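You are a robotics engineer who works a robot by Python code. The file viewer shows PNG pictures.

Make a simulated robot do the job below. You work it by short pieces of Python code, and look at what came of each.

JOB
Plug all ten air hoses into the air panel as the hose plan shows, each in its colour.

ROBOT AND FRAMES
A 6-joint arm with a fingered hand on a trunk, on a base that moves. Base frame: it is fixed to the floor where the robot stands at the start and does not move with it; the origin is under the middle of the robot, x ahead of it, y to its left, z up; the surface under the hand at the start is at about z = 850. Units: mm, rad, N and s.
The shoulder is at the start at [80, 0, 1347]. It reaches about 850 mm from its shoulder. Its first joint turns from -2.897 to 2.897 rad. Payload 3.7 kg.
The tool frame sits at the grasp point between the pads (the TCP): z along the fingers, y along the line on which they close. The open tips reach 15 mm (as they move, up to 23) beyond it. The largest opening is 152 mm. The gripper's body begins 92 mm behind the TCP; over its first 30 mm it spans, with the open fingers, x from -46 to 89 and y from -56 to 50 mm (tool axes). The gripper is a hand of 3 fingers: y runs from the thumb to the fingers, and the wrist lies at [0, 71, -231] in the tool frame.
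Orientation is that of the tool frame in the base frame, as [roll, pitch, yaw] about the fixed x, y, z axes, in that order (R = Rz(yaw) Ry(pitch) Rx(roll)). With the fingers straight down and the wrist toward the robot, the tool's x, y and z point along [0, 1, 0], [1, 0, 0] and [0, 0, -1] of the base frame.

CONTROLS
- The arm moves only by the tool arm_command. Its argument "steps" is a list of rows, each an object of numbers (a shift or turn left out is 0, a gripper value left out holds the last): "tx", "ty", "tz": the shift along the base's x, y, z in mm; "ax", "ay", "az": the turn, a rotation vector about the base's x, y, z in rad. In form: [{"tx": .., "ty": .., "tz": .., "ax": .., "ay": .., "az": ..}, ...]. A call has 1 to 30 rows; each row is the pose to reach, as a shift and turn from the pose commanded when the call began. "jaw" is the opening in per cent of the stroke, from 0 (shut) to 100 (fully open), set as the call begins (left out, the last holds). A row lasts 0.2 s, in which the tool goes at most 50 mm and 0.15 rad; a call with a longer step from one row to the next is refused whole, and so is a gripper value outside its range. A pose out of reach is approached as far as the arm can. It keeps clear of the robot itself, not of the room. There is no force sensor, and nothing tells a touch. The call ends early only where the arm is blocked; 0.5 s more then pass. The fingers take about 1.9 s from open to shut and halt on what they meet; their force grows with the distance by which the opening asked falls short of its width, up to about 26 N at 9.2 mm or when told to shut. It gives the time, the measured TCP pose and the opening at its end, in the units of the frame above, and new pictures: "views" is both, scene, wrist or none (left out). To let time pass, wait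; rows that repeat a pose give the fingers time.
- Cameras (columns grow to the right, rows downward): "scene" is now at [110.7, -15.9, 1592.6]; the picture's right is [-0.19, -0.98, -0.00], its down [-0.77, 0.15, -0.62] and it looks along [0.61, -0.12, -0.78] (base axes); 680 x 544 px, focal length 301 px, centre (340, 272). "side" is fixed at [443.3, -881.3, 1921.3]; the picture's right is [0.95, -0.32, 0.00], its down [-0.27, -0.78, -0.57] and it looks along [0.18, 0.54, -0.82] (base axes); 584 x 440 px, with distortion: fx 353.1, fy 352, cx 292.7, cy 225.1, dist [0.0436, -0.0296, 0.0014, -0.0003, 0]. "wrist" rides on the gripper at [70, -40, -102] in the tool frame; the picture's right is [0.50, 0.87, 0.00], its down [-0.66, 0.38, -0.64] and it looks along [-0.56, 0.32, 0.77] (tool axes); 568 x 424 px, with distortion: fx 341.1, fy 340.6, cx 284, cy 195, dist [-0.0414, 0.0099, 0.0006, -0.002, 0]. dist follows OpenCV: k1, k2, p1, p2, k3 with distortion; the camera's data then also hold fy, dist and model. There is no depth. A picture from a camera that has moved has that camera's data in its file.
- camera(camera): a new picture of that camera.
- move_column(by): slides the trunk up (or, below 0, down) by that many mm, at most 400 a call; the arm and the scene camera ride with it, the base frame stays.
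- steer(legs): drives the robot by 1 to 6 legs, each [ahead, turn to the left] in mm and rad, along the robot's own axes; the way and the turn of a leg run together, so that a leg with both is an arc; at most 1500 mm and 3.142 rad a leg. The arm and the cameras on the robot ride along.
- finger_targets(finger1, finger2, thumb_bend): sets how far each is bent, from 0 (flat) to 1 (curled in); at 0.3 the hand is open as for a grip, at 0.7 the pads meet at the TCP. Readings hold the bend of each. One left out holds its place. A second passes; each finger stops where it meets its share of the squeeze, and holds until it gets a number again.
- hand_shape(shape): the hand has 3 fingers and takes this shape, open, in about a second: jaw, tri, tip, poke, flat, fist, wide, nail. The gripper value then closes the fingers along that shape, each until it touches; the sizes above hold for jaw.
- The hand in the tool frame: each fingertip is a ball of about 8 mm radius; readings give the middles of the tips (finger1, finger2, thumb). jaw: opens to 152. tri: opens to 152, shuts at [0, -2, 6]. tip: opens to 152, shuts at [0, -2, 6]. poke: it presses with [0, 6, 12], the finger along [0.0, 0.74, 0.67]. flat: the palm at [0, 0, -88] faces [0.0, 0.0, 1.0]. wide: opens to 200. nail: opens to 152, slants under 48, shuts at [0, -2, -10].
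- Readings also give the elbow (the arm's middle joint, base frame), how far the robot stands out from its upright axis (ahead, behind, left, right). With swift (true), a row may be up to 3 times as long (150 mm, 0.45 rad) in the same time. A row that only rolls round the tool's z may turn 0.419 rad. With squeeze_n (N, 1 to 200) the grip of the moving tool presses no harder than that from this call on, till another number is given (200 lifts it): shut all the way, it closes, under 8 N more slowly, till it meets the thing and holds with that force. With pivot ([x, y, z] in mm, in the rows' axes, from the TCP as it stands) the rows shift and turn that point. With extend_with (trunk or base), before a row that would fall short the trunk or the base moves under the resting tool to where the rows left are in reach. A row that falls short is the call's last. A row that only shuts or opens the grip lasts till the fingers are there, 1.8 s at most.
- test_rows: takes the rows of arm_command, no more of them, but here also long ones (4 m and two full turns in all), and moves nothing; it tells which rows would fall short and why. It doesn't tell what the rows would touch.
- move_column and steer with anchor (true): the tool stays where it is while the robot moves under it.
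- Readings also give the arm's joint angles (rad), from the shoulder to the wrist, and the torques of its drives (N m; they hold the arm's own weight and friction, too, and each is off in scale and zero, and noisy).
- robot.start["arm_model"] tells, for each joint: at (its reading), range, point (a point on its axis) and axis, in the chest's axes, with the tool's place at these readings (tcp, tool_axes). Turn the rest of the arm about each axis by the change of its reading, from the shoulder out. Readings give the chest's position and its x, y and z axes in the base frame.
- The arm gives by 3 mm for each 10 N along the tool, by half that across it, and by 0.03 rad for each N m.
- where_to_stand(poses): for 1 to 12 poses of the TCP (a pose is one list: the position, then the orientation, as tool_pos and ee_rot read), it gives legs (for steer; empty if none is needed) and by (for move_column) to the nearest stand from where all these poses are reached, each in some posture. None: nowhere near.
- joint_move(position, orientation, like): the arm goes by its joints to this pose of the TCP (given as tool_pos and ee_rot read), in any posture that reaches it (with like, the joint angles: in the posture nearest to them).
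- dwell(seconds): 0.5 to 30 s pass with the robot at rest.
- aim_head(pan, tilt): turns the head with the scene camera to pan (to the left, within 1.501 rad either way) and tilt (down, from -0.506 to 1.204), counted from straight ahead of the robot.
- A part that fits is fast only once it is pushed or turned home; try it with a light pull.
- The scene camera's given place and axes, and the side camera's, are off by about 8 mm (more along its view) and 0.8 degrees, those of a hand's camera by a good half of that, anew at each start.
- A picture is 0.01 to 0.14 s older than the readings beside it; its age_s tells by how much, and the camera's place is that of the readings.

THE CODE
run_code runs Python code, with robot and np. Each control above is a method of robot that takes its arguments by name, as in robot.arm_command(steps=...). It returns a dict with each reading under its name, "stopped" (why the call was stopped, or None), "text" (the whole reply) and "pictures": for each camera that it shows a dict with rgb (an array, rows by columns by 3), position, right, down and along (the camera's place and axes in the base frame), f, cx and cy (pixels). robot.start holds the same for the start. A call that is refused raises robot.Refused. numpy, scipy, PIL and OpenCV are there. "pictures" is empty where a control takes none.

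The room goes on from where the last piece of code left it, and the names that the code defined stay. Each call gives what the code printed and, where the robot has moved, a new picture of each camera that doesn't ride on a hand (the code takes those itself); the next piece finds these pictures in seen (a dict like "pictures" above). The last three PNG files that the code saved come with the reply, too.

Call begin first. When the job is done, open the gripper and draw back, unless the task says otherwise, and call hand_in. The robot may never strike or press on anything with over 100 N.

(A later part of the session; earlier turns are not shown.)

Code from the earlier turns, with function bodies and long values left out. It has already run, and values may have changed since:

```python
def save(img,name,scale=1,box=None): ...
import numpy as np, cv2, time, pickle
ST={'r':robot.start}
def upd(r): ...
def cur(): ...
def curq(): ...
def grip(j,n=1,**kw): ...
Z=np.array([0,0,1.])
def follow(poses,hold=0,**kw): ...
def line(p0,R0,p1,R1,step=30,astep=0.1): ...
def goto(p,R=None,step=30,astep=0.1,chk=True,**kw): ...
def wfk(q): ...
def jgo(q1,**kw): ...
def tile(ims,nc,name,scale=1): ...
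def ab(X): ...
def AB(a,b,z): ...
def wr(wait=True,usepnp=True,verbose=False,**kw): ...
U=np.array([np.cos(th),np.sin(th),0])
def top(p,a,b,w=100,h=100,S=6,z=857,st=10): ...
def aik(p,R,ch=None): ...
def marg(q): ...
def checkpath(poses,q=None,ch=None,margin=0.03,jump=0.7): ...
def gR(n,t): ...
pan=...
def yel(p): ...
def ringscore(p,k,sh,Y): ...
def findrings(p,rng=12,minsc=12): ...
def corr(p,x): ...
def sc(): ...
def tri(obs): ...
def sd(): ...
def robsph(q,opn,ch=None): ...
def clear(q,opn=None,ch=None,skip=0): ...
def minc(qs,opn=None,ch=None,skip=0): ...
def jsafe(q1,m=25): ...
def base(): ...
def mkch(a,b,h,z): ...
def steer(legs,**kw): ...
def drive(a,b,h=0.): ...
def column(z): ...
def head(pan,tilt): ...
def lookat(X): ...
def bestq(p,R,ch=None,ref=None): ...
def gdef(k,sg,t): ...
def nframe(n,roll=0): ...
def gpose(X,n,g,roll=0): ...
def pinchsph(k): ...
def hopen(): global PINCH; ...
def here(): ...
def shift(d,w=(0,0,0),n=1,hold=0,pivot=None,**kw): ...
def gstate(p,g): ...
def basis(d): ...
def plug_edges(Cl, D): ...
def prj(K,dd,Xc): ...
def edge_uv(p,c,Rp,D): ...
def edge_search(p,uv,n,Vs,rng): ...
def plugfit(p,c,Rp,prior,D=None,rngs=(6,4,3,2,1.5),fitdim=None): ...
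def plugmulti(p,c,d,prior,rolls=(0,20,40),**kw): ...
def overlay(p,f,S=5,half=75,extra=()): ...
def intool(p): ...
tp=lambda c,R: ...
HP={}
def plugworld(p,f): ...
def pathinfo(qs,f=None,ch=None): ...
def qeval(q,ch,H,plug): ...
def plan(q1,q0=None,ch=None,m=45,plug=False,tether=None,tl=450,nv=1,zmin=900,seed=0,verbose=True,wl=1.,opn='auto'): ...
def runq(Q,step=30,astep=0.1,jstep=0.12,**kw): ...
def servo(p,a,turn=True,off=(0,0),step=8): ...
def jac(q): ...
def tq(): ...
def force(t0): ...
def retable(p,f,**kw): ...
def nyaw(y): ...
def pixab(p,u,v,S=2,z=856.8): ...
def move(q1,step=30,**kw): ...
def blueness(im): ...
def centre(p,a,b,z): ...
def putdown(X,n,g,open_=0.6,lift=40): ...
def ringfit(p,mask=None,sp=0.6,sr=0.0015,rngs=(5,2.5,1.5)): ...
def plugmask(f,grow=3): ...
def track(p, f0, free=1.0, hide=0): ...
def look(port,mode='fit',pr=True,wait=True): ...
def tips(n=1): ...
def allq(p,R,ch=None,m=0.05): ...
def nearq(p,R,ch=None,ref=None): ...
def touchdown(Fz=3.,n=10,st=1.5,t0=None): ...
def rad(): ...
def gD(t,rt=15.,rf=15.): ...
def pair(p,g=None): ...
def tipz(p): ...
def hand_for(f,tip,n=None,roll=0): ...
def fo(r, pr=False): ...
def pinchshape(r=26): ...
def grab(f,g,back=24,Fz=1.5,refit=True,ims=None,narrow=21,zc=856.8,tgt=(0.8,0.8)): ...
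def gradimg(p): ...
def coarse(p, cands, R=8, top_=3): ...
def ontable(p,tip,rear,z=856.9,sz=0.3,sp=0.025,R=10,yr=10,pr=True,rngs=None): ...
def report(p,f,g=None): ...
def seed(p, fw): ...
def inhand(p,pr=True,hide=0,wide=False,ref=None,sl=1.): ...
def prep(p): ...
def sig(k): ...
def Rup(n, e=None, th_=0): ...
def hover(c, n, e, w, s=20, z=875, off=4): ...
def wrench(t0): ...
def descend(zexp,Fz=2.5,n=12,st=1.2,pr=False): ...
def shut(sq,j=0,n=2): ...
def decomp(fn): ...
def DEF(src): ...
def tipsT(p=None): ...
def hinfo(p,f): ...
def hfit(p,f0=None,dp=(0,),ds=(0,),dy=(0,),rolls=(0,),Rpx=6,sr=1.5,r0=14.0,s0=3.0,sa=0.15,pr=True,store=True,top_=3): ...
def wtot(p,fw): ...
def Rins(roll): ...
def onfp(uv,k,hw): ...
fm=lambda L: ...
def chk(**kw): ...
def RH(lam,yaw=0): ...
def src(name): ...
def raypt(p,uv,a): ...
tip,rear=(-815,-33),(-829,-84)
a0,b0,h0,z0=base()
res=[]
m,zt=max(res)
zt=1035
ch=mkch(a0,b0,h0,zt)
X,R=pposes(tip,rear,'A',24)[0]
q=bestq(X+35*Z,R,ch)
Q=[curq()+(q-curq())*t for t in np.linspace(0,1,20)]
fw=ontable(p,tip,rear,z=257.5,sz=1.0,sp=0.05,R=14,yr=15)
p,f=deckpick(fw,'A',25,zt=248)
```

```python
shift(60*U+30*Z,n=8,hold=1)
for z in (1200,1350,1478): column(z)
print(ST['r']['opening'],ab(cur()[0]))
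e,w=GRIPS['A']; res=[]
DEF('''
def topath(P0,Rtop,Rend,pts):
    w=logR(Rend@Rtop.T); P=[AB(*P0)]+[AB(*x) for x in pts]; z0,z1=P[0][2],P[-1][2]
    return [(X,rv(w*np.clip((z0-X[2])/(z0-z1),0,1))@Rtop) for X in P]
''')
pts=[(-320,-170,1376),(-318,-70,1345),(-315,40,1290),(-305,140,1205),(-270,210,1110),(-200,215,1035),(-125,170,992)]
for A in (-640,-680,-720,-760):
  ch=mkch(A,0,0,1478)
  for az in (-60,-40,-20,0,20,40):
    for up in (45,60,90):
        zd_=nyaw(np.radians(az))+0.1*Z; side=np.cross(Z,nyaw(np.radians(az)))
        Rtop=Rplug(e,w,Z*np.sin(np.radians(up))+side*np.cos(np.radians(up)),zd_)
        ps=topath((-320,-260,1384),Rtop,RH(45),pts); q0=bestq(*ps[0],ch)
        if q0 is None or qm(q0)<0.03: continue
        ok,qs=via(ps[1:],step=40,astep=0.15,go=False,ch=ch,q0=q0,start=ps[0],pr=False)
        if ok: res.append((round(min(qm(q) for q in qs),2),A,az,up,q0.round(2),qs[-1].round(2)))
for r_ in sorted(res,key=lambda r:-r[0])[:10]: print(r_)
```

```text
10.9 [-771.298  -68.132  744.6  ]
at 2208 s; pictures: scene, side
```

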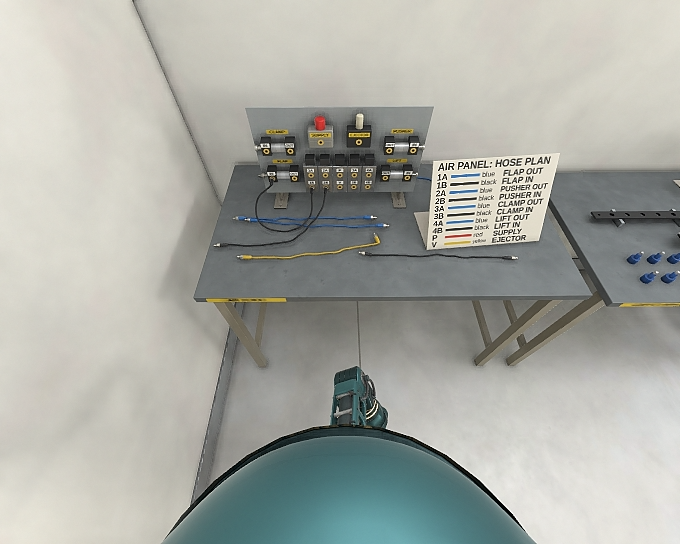

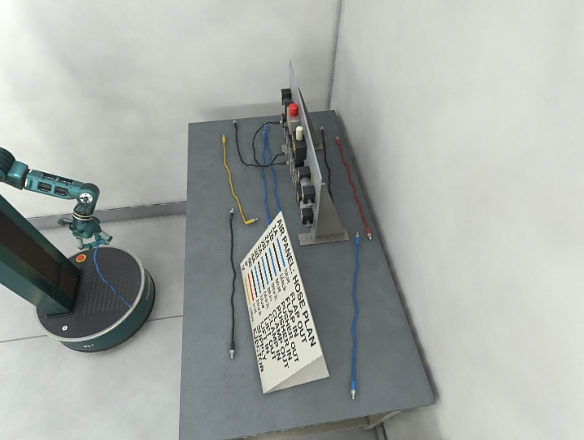

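```python
for X in [(-320,-260,1440),(-320,-260,1384)]+pts:
    out=[]
    for A in (-880,-820,-760,-700,-640):
        ch=mkch(A,0,0,1478); az=np.degrees(np.arctan2(X[1],X[0]-A))
        ok=[l for l in range(30,131,10) if (lambda q:q is not None and qm(q)>0.08)(bestq(AB(*X),RH(l,az),ch))]
        out.append('%d:%s'%(A,(ok[0],ok[-1]) if ok else '-'))
    print(X,out)
```

```text
(-320, -260, 1440) ['-880:(100, 130)', '-820:(120, 130)', '-760:-', '-700:-', '-640:-']
(-320, -260, 1384) ['-880:(100, 130)', '-820:(110, 130)', '-760:(130, 130)', '-700:-', '-640:-']
(-320, -170, 1376) ['-880:(100, 130)', '-820:(130, 130)', '-760:-', '-700:-', '-640:-']
(-318, -70, 1345) ['-880:(110, 130)', '-820:(130, 130)', '-760:-', '-700:-', '-640:-']
(-315, 40, 1290) ['-880:(90, 130)', '-820:(110, 130)', '-760:-', '-700:-', '-640:-']
(-305, 140, 1205) ['-880:(80, 120)', '-820:(80, 120)', '-760:-', '-700:-', '-640:-']
(-270, 210, 1110) ['-880:(60, 110)', '-820:(60, 110)', '-760:(70, 130)', '-700:(70, 130)', '-640:-']
(-200, 215, 1035) ['-880:(40, 90)', '-820:(30, 100)', '-760:(50, 100)', '-700:(50, 120)', '-640:(50, 120)']
(-125, 170, 992) ['-880:-', '-820:(50, 90)', '-760:(30, 90)', '-700:(40, 90)', '-640:(50, 90)']
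at 2208 s; pictures: none, as the robot has not moved
```

```python
ch=mkch(-880,0,0,1478); az=np.degrees(np.arctan2(-260,560)); qt=bestq(AB(-320,-260,1440),RH(110,az),ch); print(qt.round(2),qm(qt))
q0=curq(); Q=[q0+(qt-q0)*t+np.sin(np.pi*t)*np.array([0,-0.45,0.45,0,0,0]) for t in np.linspace(0,1,9)]
for q in Q:
    X,R=wfk(q); print(ab(X).round(0),'zdir',pan(R[:,2]).round(2),round(selfclr(q)),round(qm(q),2))
assert min(selfclr(q) for q in Q)>20 and max(ab(wfk(q)[0])[0] for q in Q[:-2])<-470 and min(qm(q) for q in Q)>0
runq(np.array(Q),step=12) ; upd(robot.dwell(seconds=3)); print(ST['r']['opening'],ab(cur()[0]))
for A in (-990,-940,-880): toa(A,False)
upd(robot.dwell(seconds=8)); p=wr(usepnp=False); save(p['rgb'],'b.png',1.5); print(ST['r']['opening'],ab(cur()[0]))
```

```text
[ 0.55  0.48  2.33  0.1  -1.59 -0.04] 0.23188179731313685
[-771.  -69.  744.] zdir [-0. -0. -1.] 113 0.34
[-727.  -76.  786.] zdir [ 0.25 -0.01 -0.97] 76 0.23
[-685.  -87.  849.] zdir [ 0.48 -0.06 -0.87] 48 0.15
[-644. -104.  928.] zdir [ 0.68 -0.12 -0.73] 37 0.11
[-602. -128. 1016.] zdir [ 0.82 -0.19 -0.54] 47 0.14
[-559. -157. 1109.] zdir [ 0.91 -0.27 -0.33] 78 0.24
[-520. -192. 1208.] zdir [ 0.94 -0.34 -0.1 ] 128 0.23
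[-489. -229. 1319.] zdir [ 0.92 -0.38  0.13] 188 0.22
[-477. -261. 1439.] zdir [ 0.85 -0.4   0.34] 246 0.23
10.7 [-476.46  -261.689 1439.4  ]
10.8 [-322.431 -262.646 1439.   ]
at 2242 s; pictures: scene, side, b.png
```

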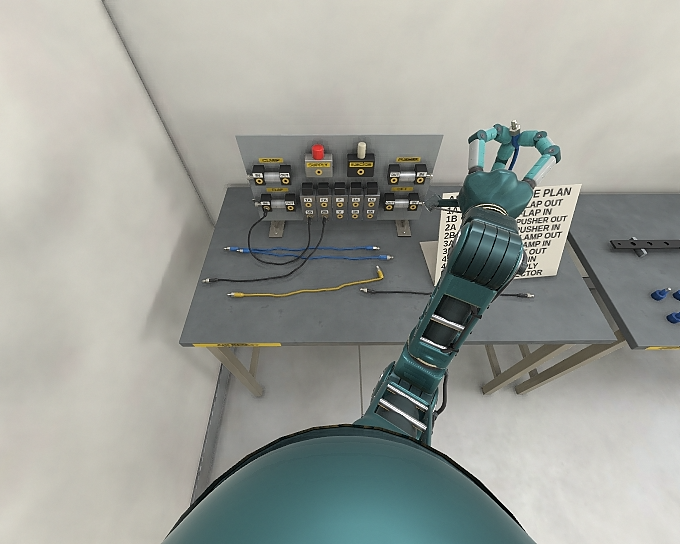

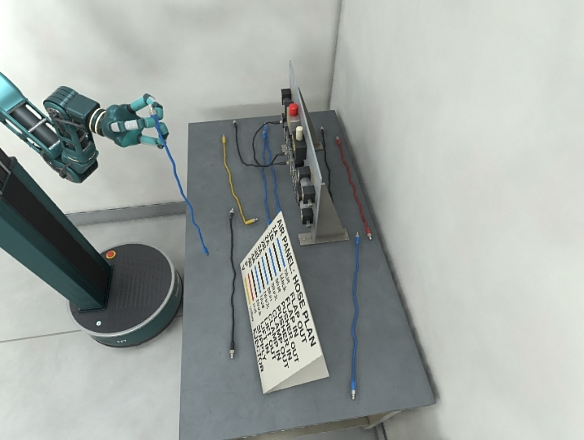

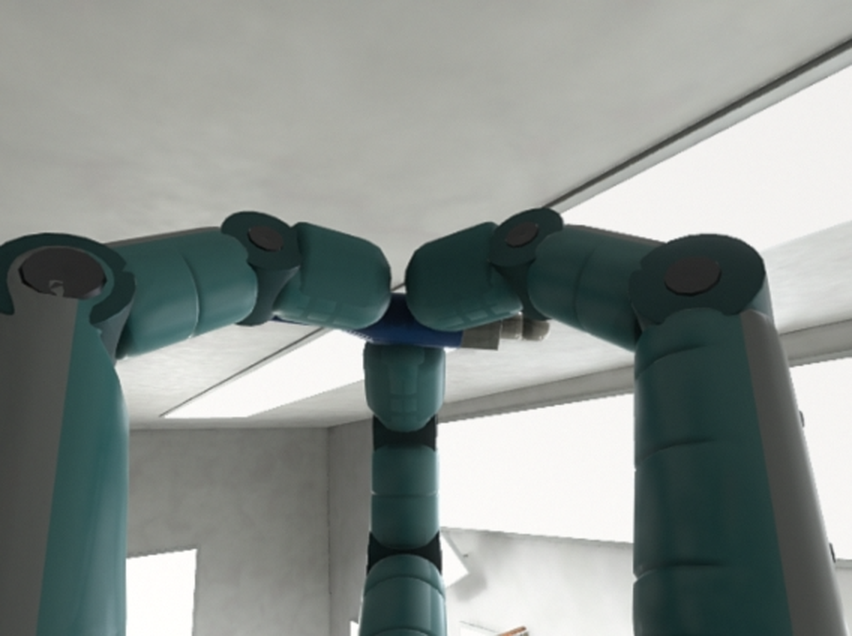

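```python
DEF('''
def RHa(X,lam,A=None):
    a0,b0,h0,z0=base(); return (AB(*X),RH(lam,np.degrees(np.arctan2(X[1]-b0,X[0]-(A or a0)))))
''')
ps=[RHa(X,l) for X,l in (((-310,-290,1402),110),((-305,-170,1374),113),((-300,-70,1345),113),((-300,40,1290),105),((-295,140,1205),95),((-270,205,1110),85))]
ok,qs=via(ps,go=False); print(ok,min(qm(q) for q in qs)); ims=[]
for seg in (ps[:2],ps[2:4],ps[4:]):
    via(seg,step=9,astep=0.05); ims.append(sd()['rgb'][100:330,130:330])
toa(-760,anchor=True); tile(ims,3,'a.png',2); save(top(sc(),-200,60,900,440,1.7,z=855,st=50),'b.png',1)
```

```text
True 0.22941582826718987
at 2262 s; pictures: scene, side, a.png, b.png
```

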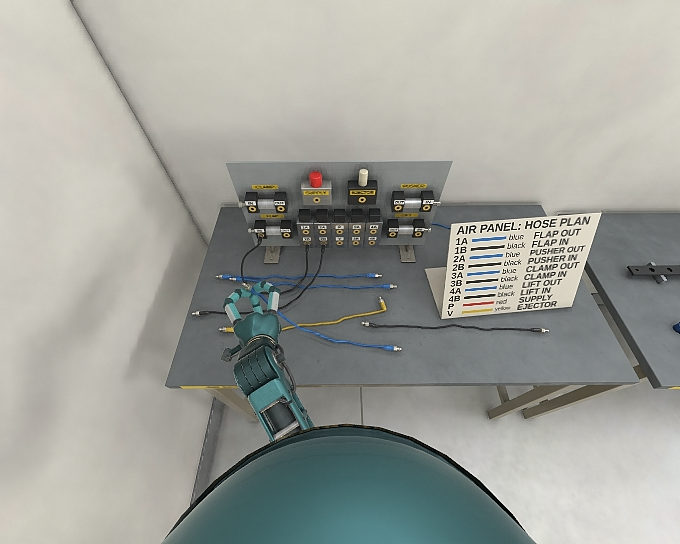

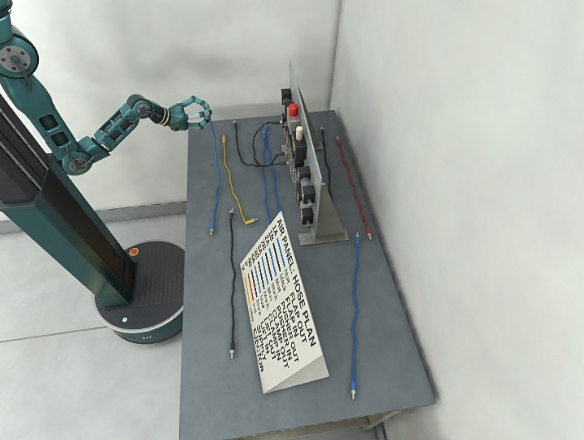

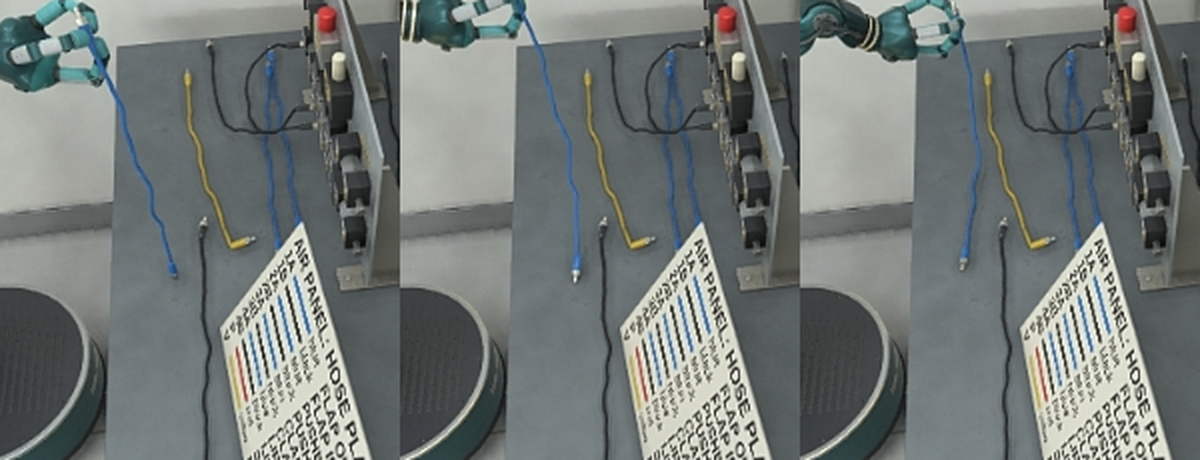

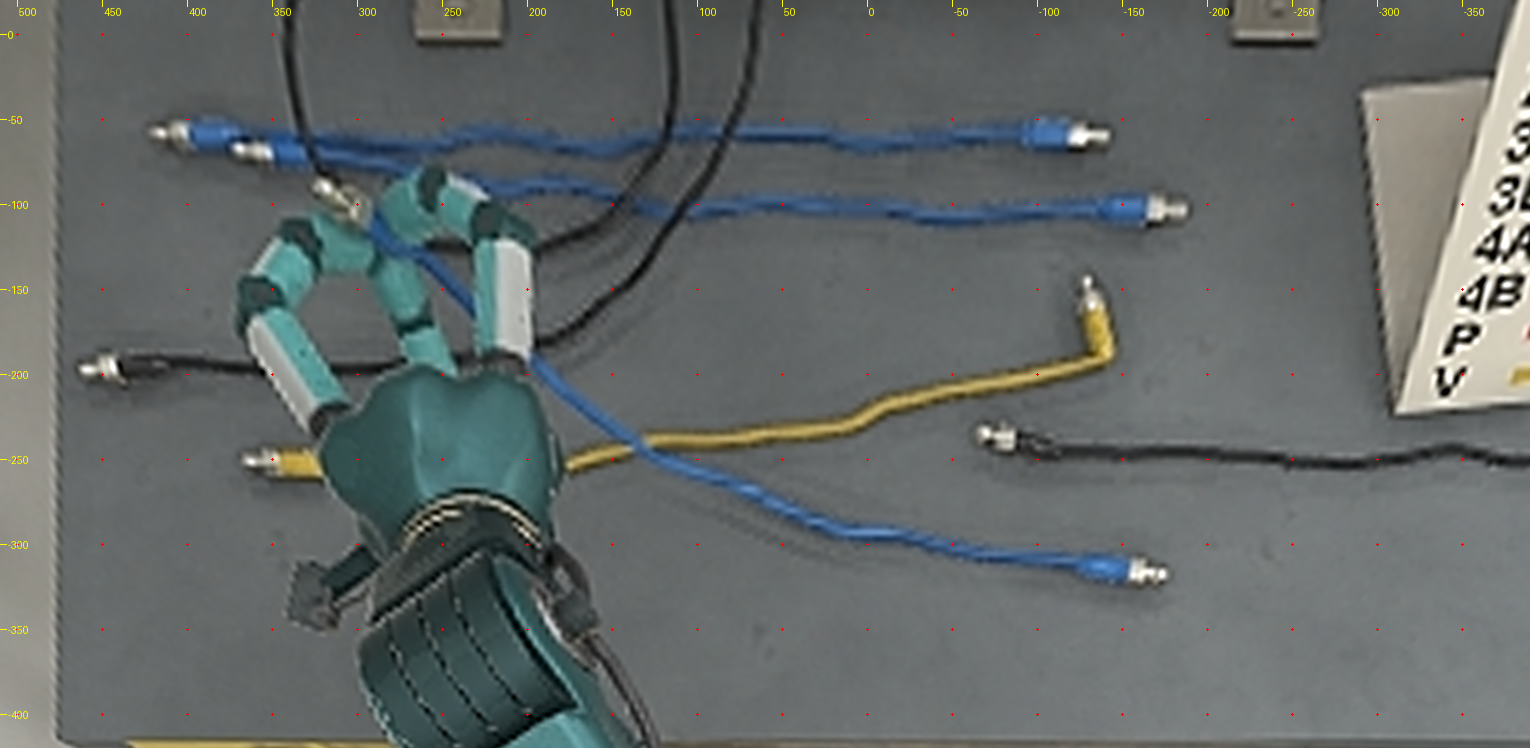

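```python
via([(AB(-200,200,1035),RH(62,10)),(AB(-120,165,990),RH(48))],step=12,astep=0.06)
toa(-650,anchor=True); goto(AB(-100,165,988),RH(46),step=10,hold=1); print(curq().round(2),qm(curq()))
p=wr(usepnp=False); f=hfit(p,HP['f'],dp=(-8,-4,0,4,8),ds=(-2,0,2),dy=(-8,-4,0,4,8),rolls=(0,15,30,45),r0=12.5,sr=2.5); save(p['rgb'],'b.png',1.5)
save(wire(p,f,S=4,half=70),'a.png',1)
src('aimlook'); decomp(pframe); decomp(repiv); decomp(pinfo)
```

```text
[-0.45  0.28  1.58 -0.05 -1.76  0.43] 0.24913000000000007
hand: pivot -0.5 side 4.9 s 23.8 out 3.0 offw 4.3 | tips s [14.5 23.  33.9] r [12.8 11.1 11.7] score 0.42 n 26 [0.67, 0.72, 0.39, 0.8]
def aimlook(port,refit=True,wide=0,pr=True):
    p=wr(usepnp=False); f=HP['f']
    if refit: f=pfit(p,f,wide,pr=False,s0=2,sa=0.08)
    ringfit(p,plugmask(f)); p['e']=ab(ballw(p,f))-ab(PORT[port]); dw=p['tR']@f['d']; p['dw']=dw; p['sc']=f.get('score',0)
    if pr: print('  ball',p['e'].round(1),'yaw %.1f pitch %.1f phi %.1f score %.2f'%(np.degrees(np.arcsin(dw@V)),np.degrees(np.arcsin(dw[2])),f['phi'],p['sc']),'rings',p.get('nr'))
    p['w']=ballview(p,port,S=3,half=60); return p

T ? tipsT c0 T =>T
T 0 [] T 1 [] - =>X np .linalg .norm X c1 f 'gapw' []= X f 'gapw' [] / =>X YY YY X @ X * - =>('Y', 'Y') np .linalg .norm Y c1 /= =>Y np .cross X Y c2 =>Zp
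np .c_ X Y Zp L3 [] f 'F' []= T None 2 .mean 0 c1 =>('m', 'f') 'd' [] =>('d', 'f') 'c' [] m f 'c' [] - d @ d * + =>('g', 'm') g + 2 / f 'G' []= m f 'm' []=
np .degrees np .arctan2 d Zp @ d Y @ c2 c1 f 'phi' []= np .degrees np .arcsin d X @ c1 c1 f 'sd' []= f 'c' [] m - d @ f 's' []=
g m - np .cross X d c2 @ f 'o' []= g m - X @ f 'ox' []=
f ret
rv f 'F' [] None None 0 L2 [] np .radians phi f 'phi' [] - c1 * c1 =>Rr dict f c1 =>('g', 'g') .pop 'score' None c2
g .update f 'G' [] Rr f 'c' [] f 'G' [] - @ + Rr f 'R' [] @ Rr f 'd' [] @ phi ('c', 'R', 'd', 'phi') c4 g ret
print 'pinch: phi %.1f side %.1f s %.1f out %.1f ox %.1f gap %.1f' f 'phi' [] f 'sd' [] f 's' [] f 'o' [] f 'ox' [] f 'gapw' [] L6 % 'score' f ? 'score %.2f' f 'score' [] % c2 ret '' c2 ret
at 2272 s; pictures: scene, side, b.png, a.png
```

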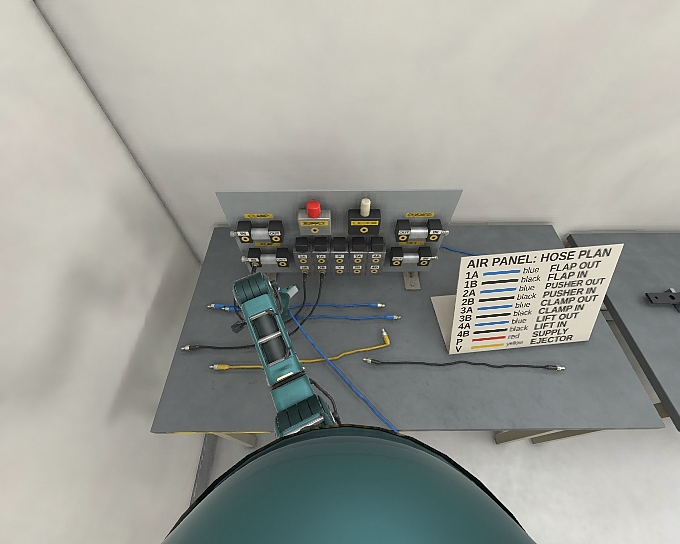

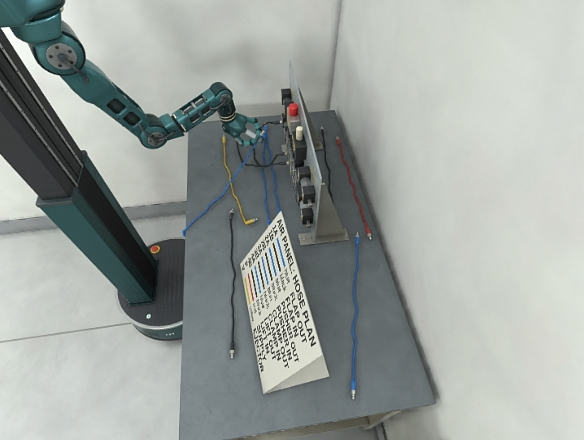

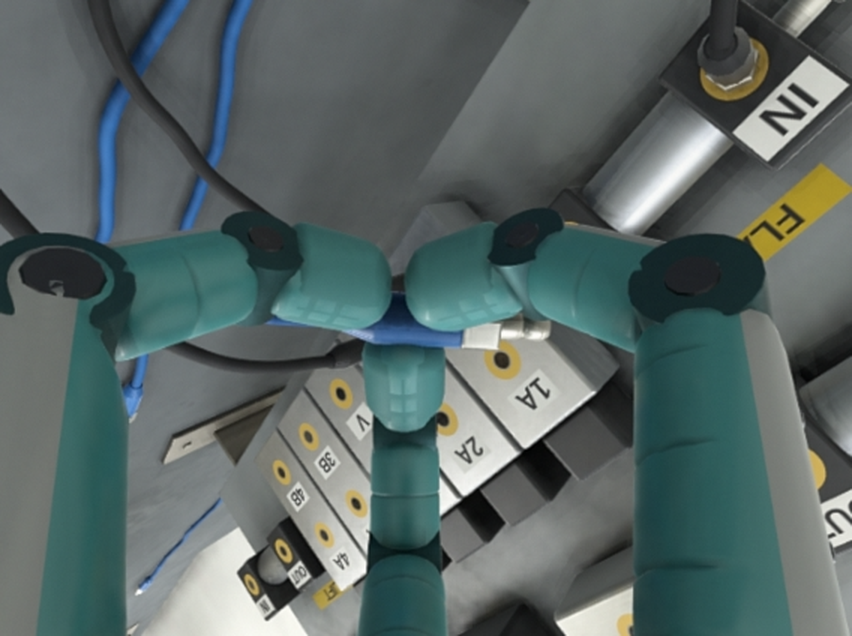

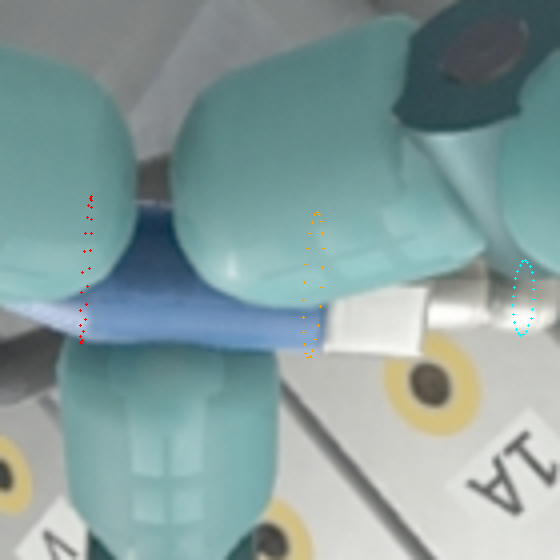

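```python
e,w=GRIPS['A']; Rend=Rplug(e,w,nyaw(np.radians(85)),-Z)
for A in (-700,-760,-820):
    ch=mkch(A,0,0,1478); print(A,[(y,(lambda q:None if q is None else round(qm(q),2))(bestq(AB(-305,270,853),Rplug(e,w,nyaw(np.radians(y)),-Z),ch))) for y in (80,90,100,110,120)])
print(pan(cur()[1]@e))
```

```text
-700 [(80, None), (90, None), (100, None), (110, None), (120, None)]
-760 [(80, None), (90, None), (100, None), (110, None), (120, None)]
-820 [(80, None), (90, None), (100, None), (110, None), (120, None)]
[0.598 0.502 0.624]
at 2272 s; pictures: none, as the robot has not moved
```

```python
for A in (-700,-760,-820):
    ch=mkch(A,0,0,1478)
    for y in (85,100):
        print(A,y,[(l,(lambda q:None if q is None else round(qm(q),2))(bestq(AB(-300,265,858),Rplug(e,w,nyaw(np.radians(y)),-Z*np.cos(np.radians(l))+nyaw(np.radians(y-90))*np.sin(np.radians(l))),ch))) for l in (10,20,30,40)])
```

```text
-700 85 [(10, np.float64(0.07)), (20, np.float64(0.21)), (30, np.float64(0.25)), (40, np.float64(0.26))]
-700 100 [(10, np.float64(0.16)), (20, np.float64(0.23)), (30, np.float64(0.3)), (40, np.float64(0.39))]
-760 85 [(10, None), (20, None), (30, None), (40, np.float64(0.05))]
-760 100 [(10, None), (20, np.float64(0.07)), (30, np.float64(0.21)), (40, np.float64(0.26))]
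-820 85 [(10, None), (20, None), (30, None), (40, None)]
-820 100 [(10, None), (20, None), (30, None), (40, None)]
at 2272 s; pictures: none, as the robot has not moved
```

```python
DEF('''
def Rlean(e,w,y,l): return Rplug(e,w,nyaw(np.radians(y)),-Z*np.cos(np.radians(l))+nyaw(np.radians(y-90))*np.sin(np.radians(l)))
''')
toa(-690,anchor=True)
ps=[(AB(-170,245,975),Rlean(e,w,75,40)),(AB(-250,280,925),Rlean(e,w,92,28)),(AB(-292,280,880),Rlean(e,w,95,17)),(AB(-292,285,856),Rlean(e,w,95,15))]
ok,qs=via(ps,go=False); print(ok,min(qm(q) for q in qs))
via(ps,step=10,astep=0.06); upd(robot.dwell(seconds=0.5)); X,R=cur(); print([(X+R@t)[2].round(1) for t in np.array(ST['r']['fingertips'])])
save(top(sc(),-250,60,900,400,1.7,z=855,st=50),'b.png',1)
```

```text
True 0.0663334826849944
[np.float64(864.7), np.float64(871.1), np.float64(864.4)]
at 2283 s; pictures: scene, side, b.png
```

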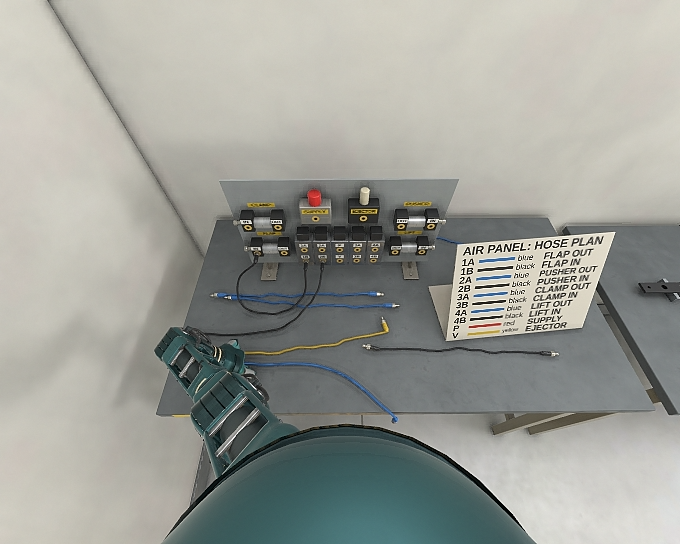

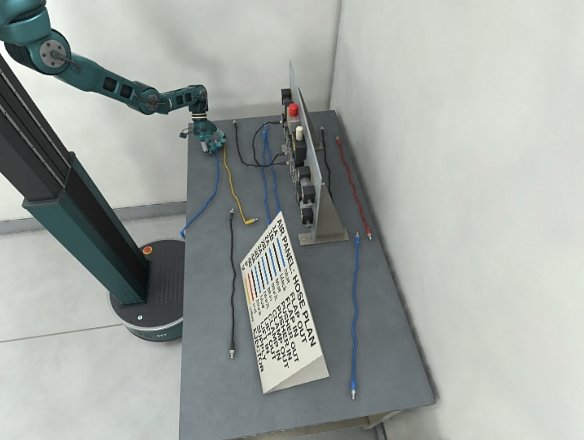

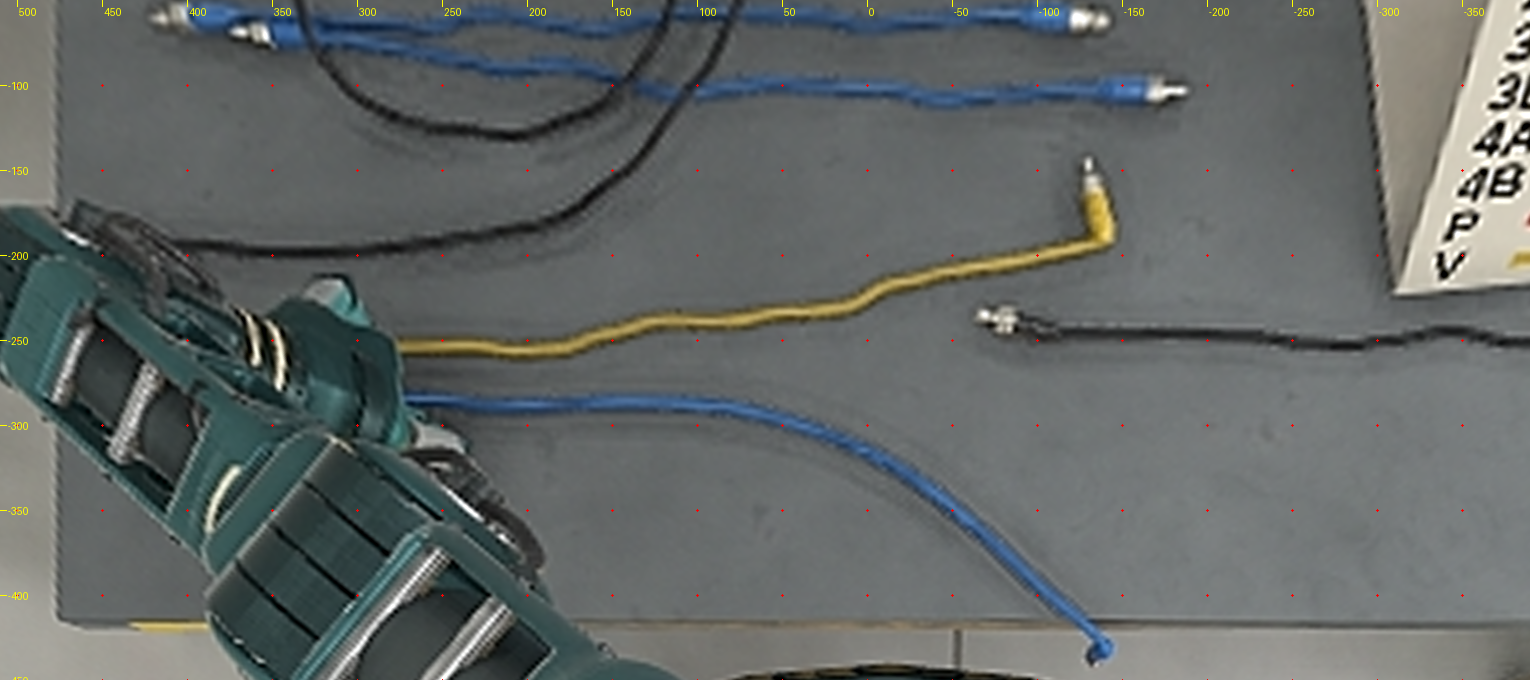

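```python
ps=[(AB(-295,330,870),Rlean(e,w,103,17)),(AB(-305,385,870),Rlean(e,w,112,17))]
ok,qs=via(ps,go=False); print(ok,min(qm(q) for q in qs),min(clear(q,12)['wallL'] for q in qs))
via(ps,step=8,astep=0.05); upd(robot.dwell(seconds=1))
save(top(sc(),-250,60,900,400,1.7,z=855,st=50),'b.png',1)
```

```text
via: unreachable at 4 of 6 None
False 0.05522395747740313 168.06769351758732
via: unreachable at 7 of 13 [-0.98  0.7   0.46 -0.37 -1.63 -0.17]
Traceback (most recent call last):
  File "code331", line 3, in <module>
    via(ps,step=8,astep=0.05); upd(robot.dwell(seconds=1))
    ~~~^^^^^^^^^^^^^^^^^^^^^^
Halt
at 2283 s; pictures: none, as the robot has not moved
```

```python
shift((0,0,12),n=2); toa(-610,anchor=True)
ok,qs=via(ps,go=False); print(ok,min(qm(q) for q in qs),min(clear(q,12)['wallL'] for q in qs))
via(ps,step=8,astep=0.05); upd(robot.dwell(seconds=1))
save(top(sc(),-250,60,900,400,1.7,z=855,st=50),'b.png',1)
```

```text
True 0.04752199675791702 121.00386290742114
at 2292 s; pictures: scene, side, b.png
```

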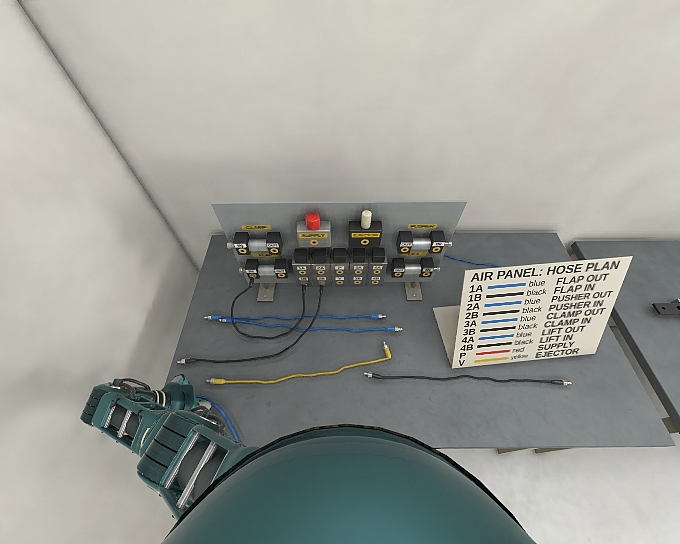

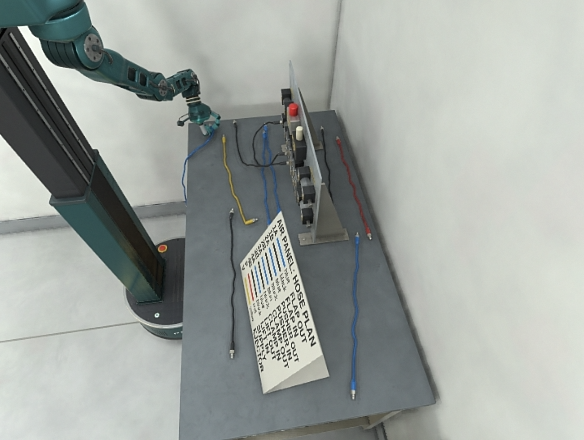

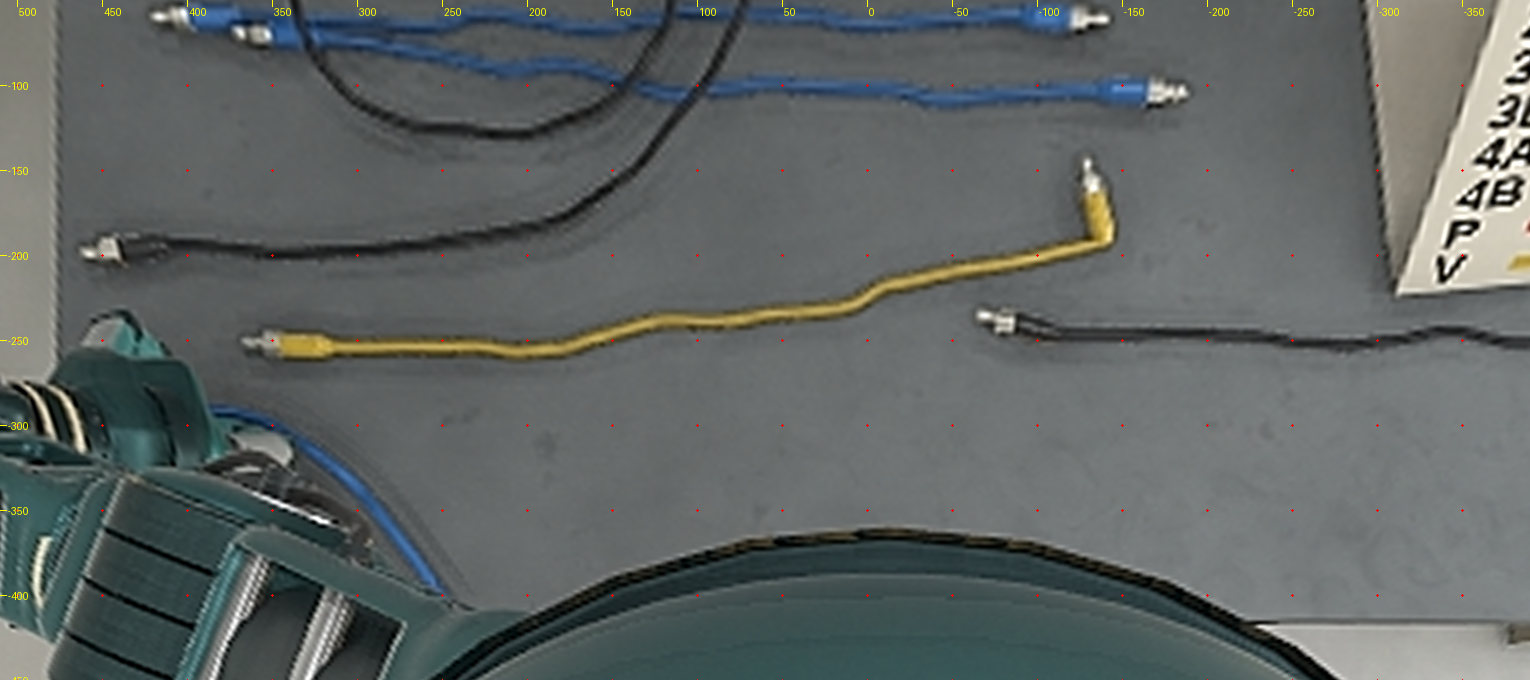

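```python
via([(AB(-292,300,900),Rlean(e,w,95,25))],step=12); toa(-700,anchor=True)
via([(AB(-260,240,1010),RH(58,35))],step=12,astep=0.06); toa(-780,anchor=True)
via([RHa((-270,205,1110),85)],step=12,astep=0.06); toa(-880,anchor=True)
up=[RHa(X,l) for X,l in (((-295,140,1205),95),((-300,40,1290),105),((-300,-70,1360),113),((-300,-170,1400),113),((-300,-290,1412),110))]
via(up,step=9,astep=0.05); upd(robot.dwell(seconds=10)); print(ST['r']['opening'])
ims=[]
for i in range(3): ims.append(sd()['rgb'][100:330,130:330]); upd(robot.dwell(seconds=0.5))
tile(ims,3,'a.png',2)
```

```text
via: unreachable at 6 of 8 [-1.16  0.36  1.15 -0.35 -1.99  0.  ]
Traceback (most recent call last):
  File "code333", line 1, in <module>
    via([(AB(-292,300,900),Rlean(e,w,95,25))],step=12); toa(-700,anchor=True)
    ~~~^^^^^^^^^^^^^^^^^^^^^^^^^^^^^^^^^^^^^^^^^^^^^^^
Halt
at 2292 s; pictures: none, as the robot has not moved
```

```python
toa(-645,anchor=True); via([(AB(-298,330,885),Rlean(e,w,102,22))],step=12); toa(-690,anchor=True)
via([(AB(-290,295,910),Rlean(e,w,95,28))],step=12); toa(-720,anchor=True)
via([(AB(-260,240,1010),RH(58,35))],step=12,astep=0.06); toa(-790,anchor=True)
via([RHa((-270,205,1110),85)],step=12,astep=0.06); toa(-880,anchor=True)
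up=[RHa(X,l) for X,l in (((-295,140,1205),95),((-300,40,1290),105),((-300,-70,1360),113),((-300,-170,1400),113),((-300,-290,1412),110))]
via(up,step=9,astep=0.05); upd(robot.dwell(seconds=10)); print(ST['r']['opening'])
ims=[]
for i in range(3): ims.append(sd()['rgb'][100:330,130:330]); upd(robot.dwell(seconds=0.5))
tile(ims,3,'a.png',2)
```

```text
5.0
at 2342 s; pictures: scene, side, a.png
```

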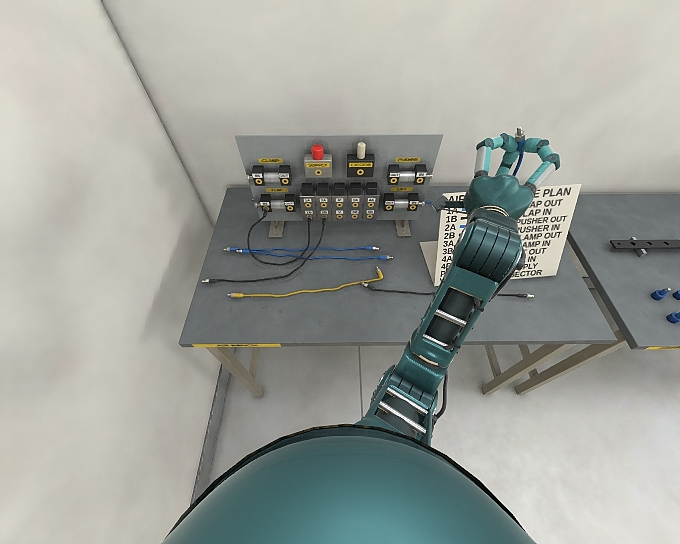

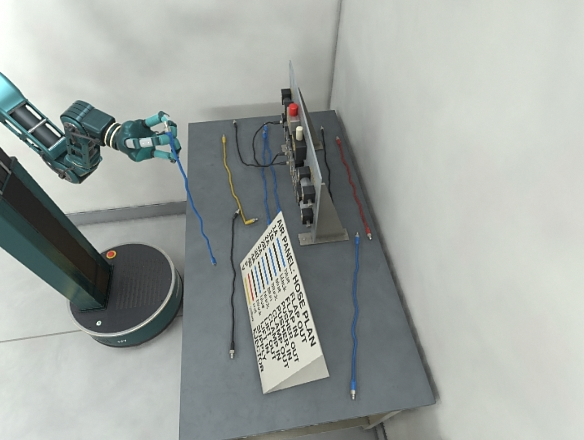

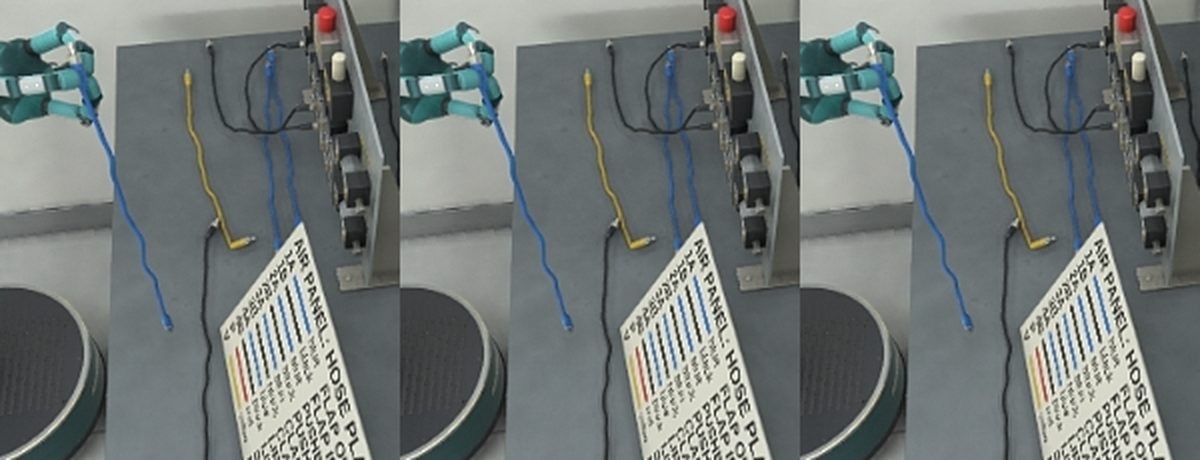

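```python
p=wr(usepnp=False); save(p['rgb'],'b.png',1.5); print(ST['r']['fingertips']); save(sc()['rgb'],'a.png',5,(460,110,580,200))
```

```text
[[6.3, 4.6, -10.9], [-15.7, 9.2, -8.0], [0.8, -8.2, -11.8]]
at 2342 s; pictures: scene, side, b.png, a.png
```

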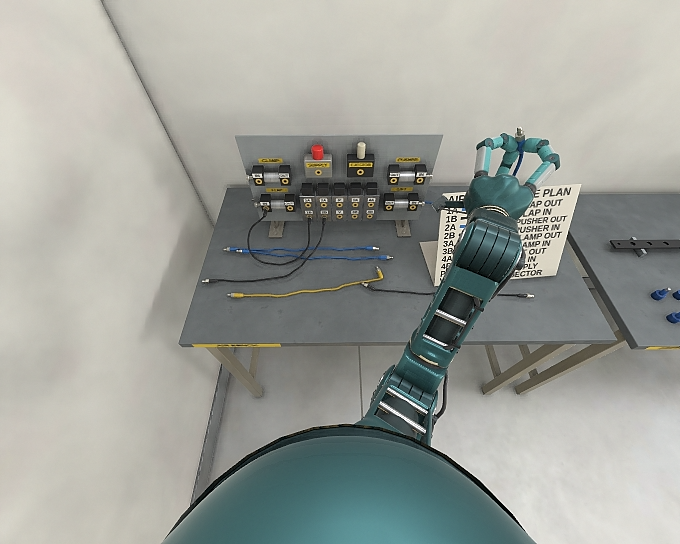

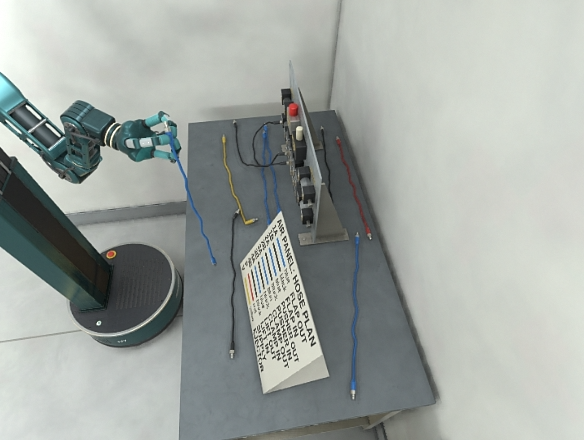

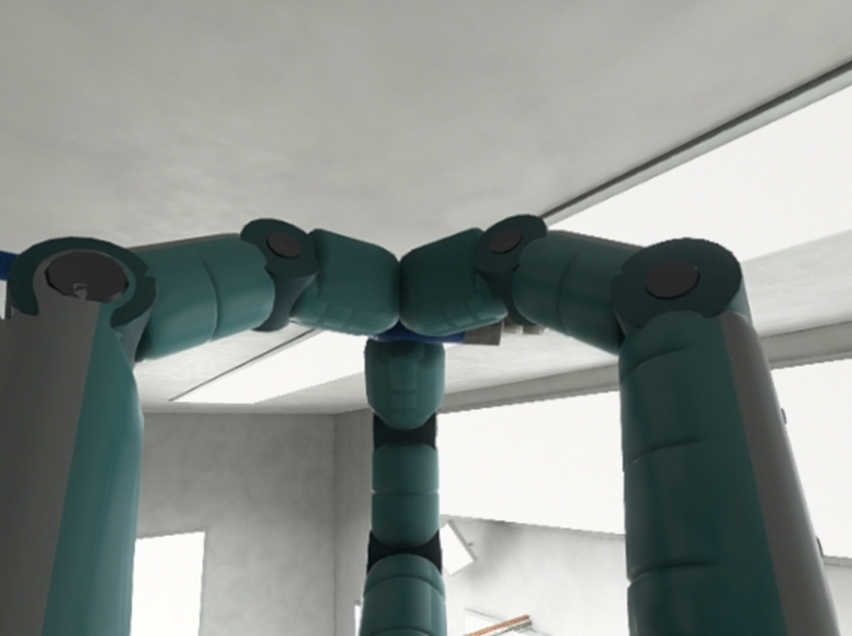

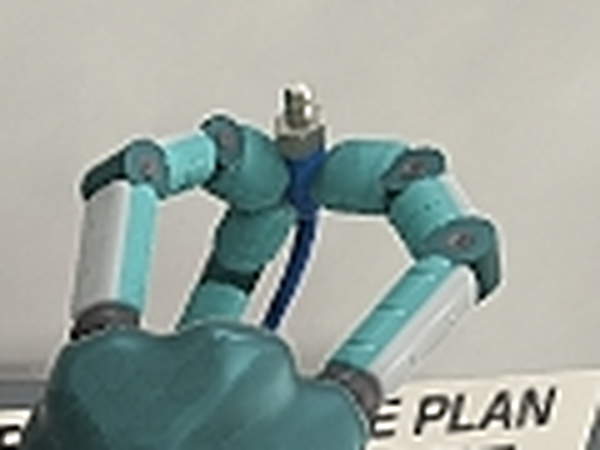

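```python
ps=[RHa(X,l) for X,l in (((-285,-170,1385),113),((-280,-70,1350),113),((-280,40,1290),105),((-282,140,1205),95),((-285,215,1110),82),((-288,265,1020),70))]
via(ps,step=10,astep=0.05); print(ST['r']['opening']); im=sd()['rgb'][100:330,130:330]
toa(-760,anchor=True)
via([(AB(-292,295,940),Rlean(e,w,92,42))],step=10,astep=0.06); toa(-685,anchor=True); print(ST['r']['opening'])
via([(AB(-295,315,885),Rlean(e,w,92,22)),(AB(-297,325,856),Rlean(e,w,92,17))],step=10,astep=0.06); print(ST['r']['opening'])
save(top(sc(),-250,60,900,400,1.7,z=855,st=50),'b.png',1)
```

```text
5.0
5.3
via: unreachable at 9 of 10 [-0.97  0.7   0.41 -0.29 -1.64  0.03]
Traceback (most recent call last):
  File "code336", line 5, in <module>
    via([(AB(-295,315,885),Rlean(e,w,92,22)),(AB(-297,325,856),Rlean(e,w,92,17))],step=10,astep=0.06); print(ST['r']['opening'])
    ~~~^^^^^^^^^^^^^^^^^^^^^^^^^^^^^^^^^^^^^^^^^^^^^^^^^^^^^^^^^^^^^^^^^^^^^^^^^^^^^^^^^^^^^^^^^^^^^^
Halt
at 2369 s; pictures: scene, side
```

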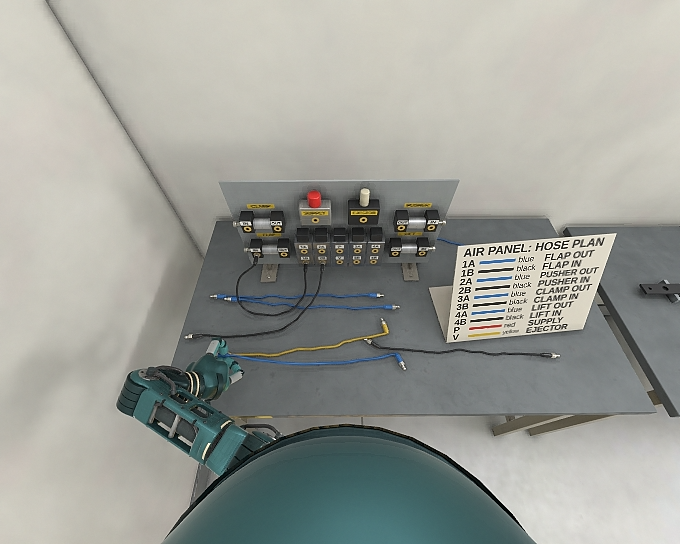

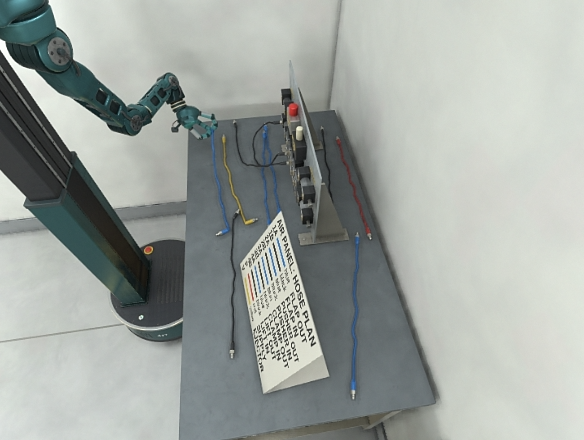

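```python
upd(robot.move_column(by=-25.0,anchor=True))
via([(AB(-296,305,885),Rlean(e,w,92,22)),(AB(-298,312,855),Rlean(e,w,92,17))],step=10,astep=0.06); print(ST['r']['opening'])
grip(24); upd(robot.dwell(seconds=1)); shift((0,0,50),n=4,hold=1)
toa(-740,False)
save(top(sc(),-250,60,900,400,1.7,z=855,st=50),'b.png',1); p=wr(usepnp=False); save(top(p,-290,310,200,200,4,z=857,st=20),'a.png',1)
```

```text
via: unreachable at 1 of 10 [-1.08  0.32  1.32 -0.55 -2.01  0.05]
Traceback (most recent call last):
  File "code337", line 2, in <module>
    via([(AB(-296,305,885),Rlean(e,w,92,22)),(AB(-298,312,855),Rlean(e,w,92,17))],step=10,astep=0.06); print(ST['r']['opening'])
    ~~~^^^^^^^^^^^^^^^^^^^^^^^^^^^^^^^^^^^^^^^^^^^^^^^^^^^^^^^^^^^^^^^^^^^^^^^^^^^^^^^^^^^^^^^^^^^^^^
Halt
at 2370 s; pictures: scene, side
```

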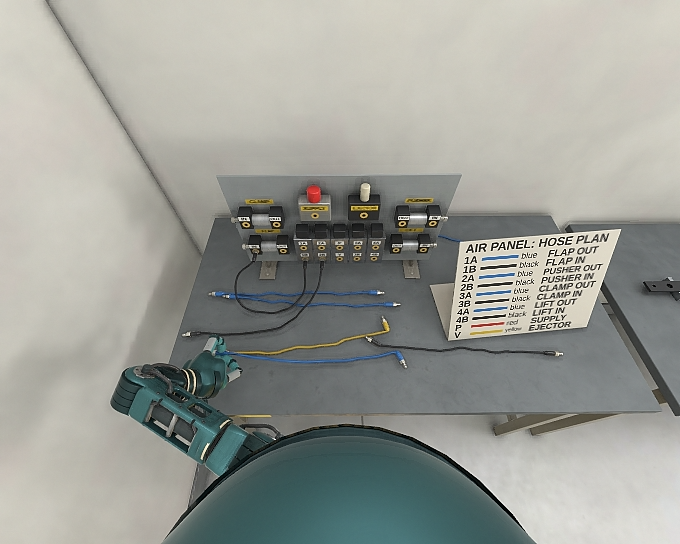

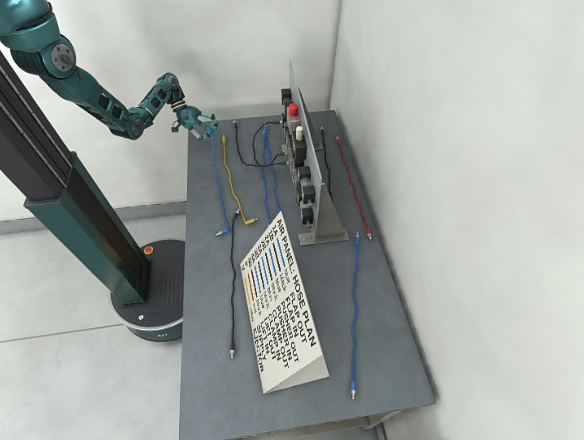

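```python
shift((0,0,-30),n=3)
via([(AB(-296,305,880),Rlean(e,w,92,26)),(AB(-298,312,855),Rlean(e,w,92,17))],step=10,astep=0.06); print(ST['r']['opening'])
grip(24); upd(robot.dwell(seconds=1)); shift((0,0,25),n=3,hold=1)
p=wr(usepnp=False); save(top(p,-290,310,200,200,4,z=857,st=20),'a.png',1)
save(top(sc(),-250,60,900,400,1.7,z=855,st=50),'b.png',1)
```

```text
5.4
at 2378 s; pictures: scene, side, a.png, b.png
```

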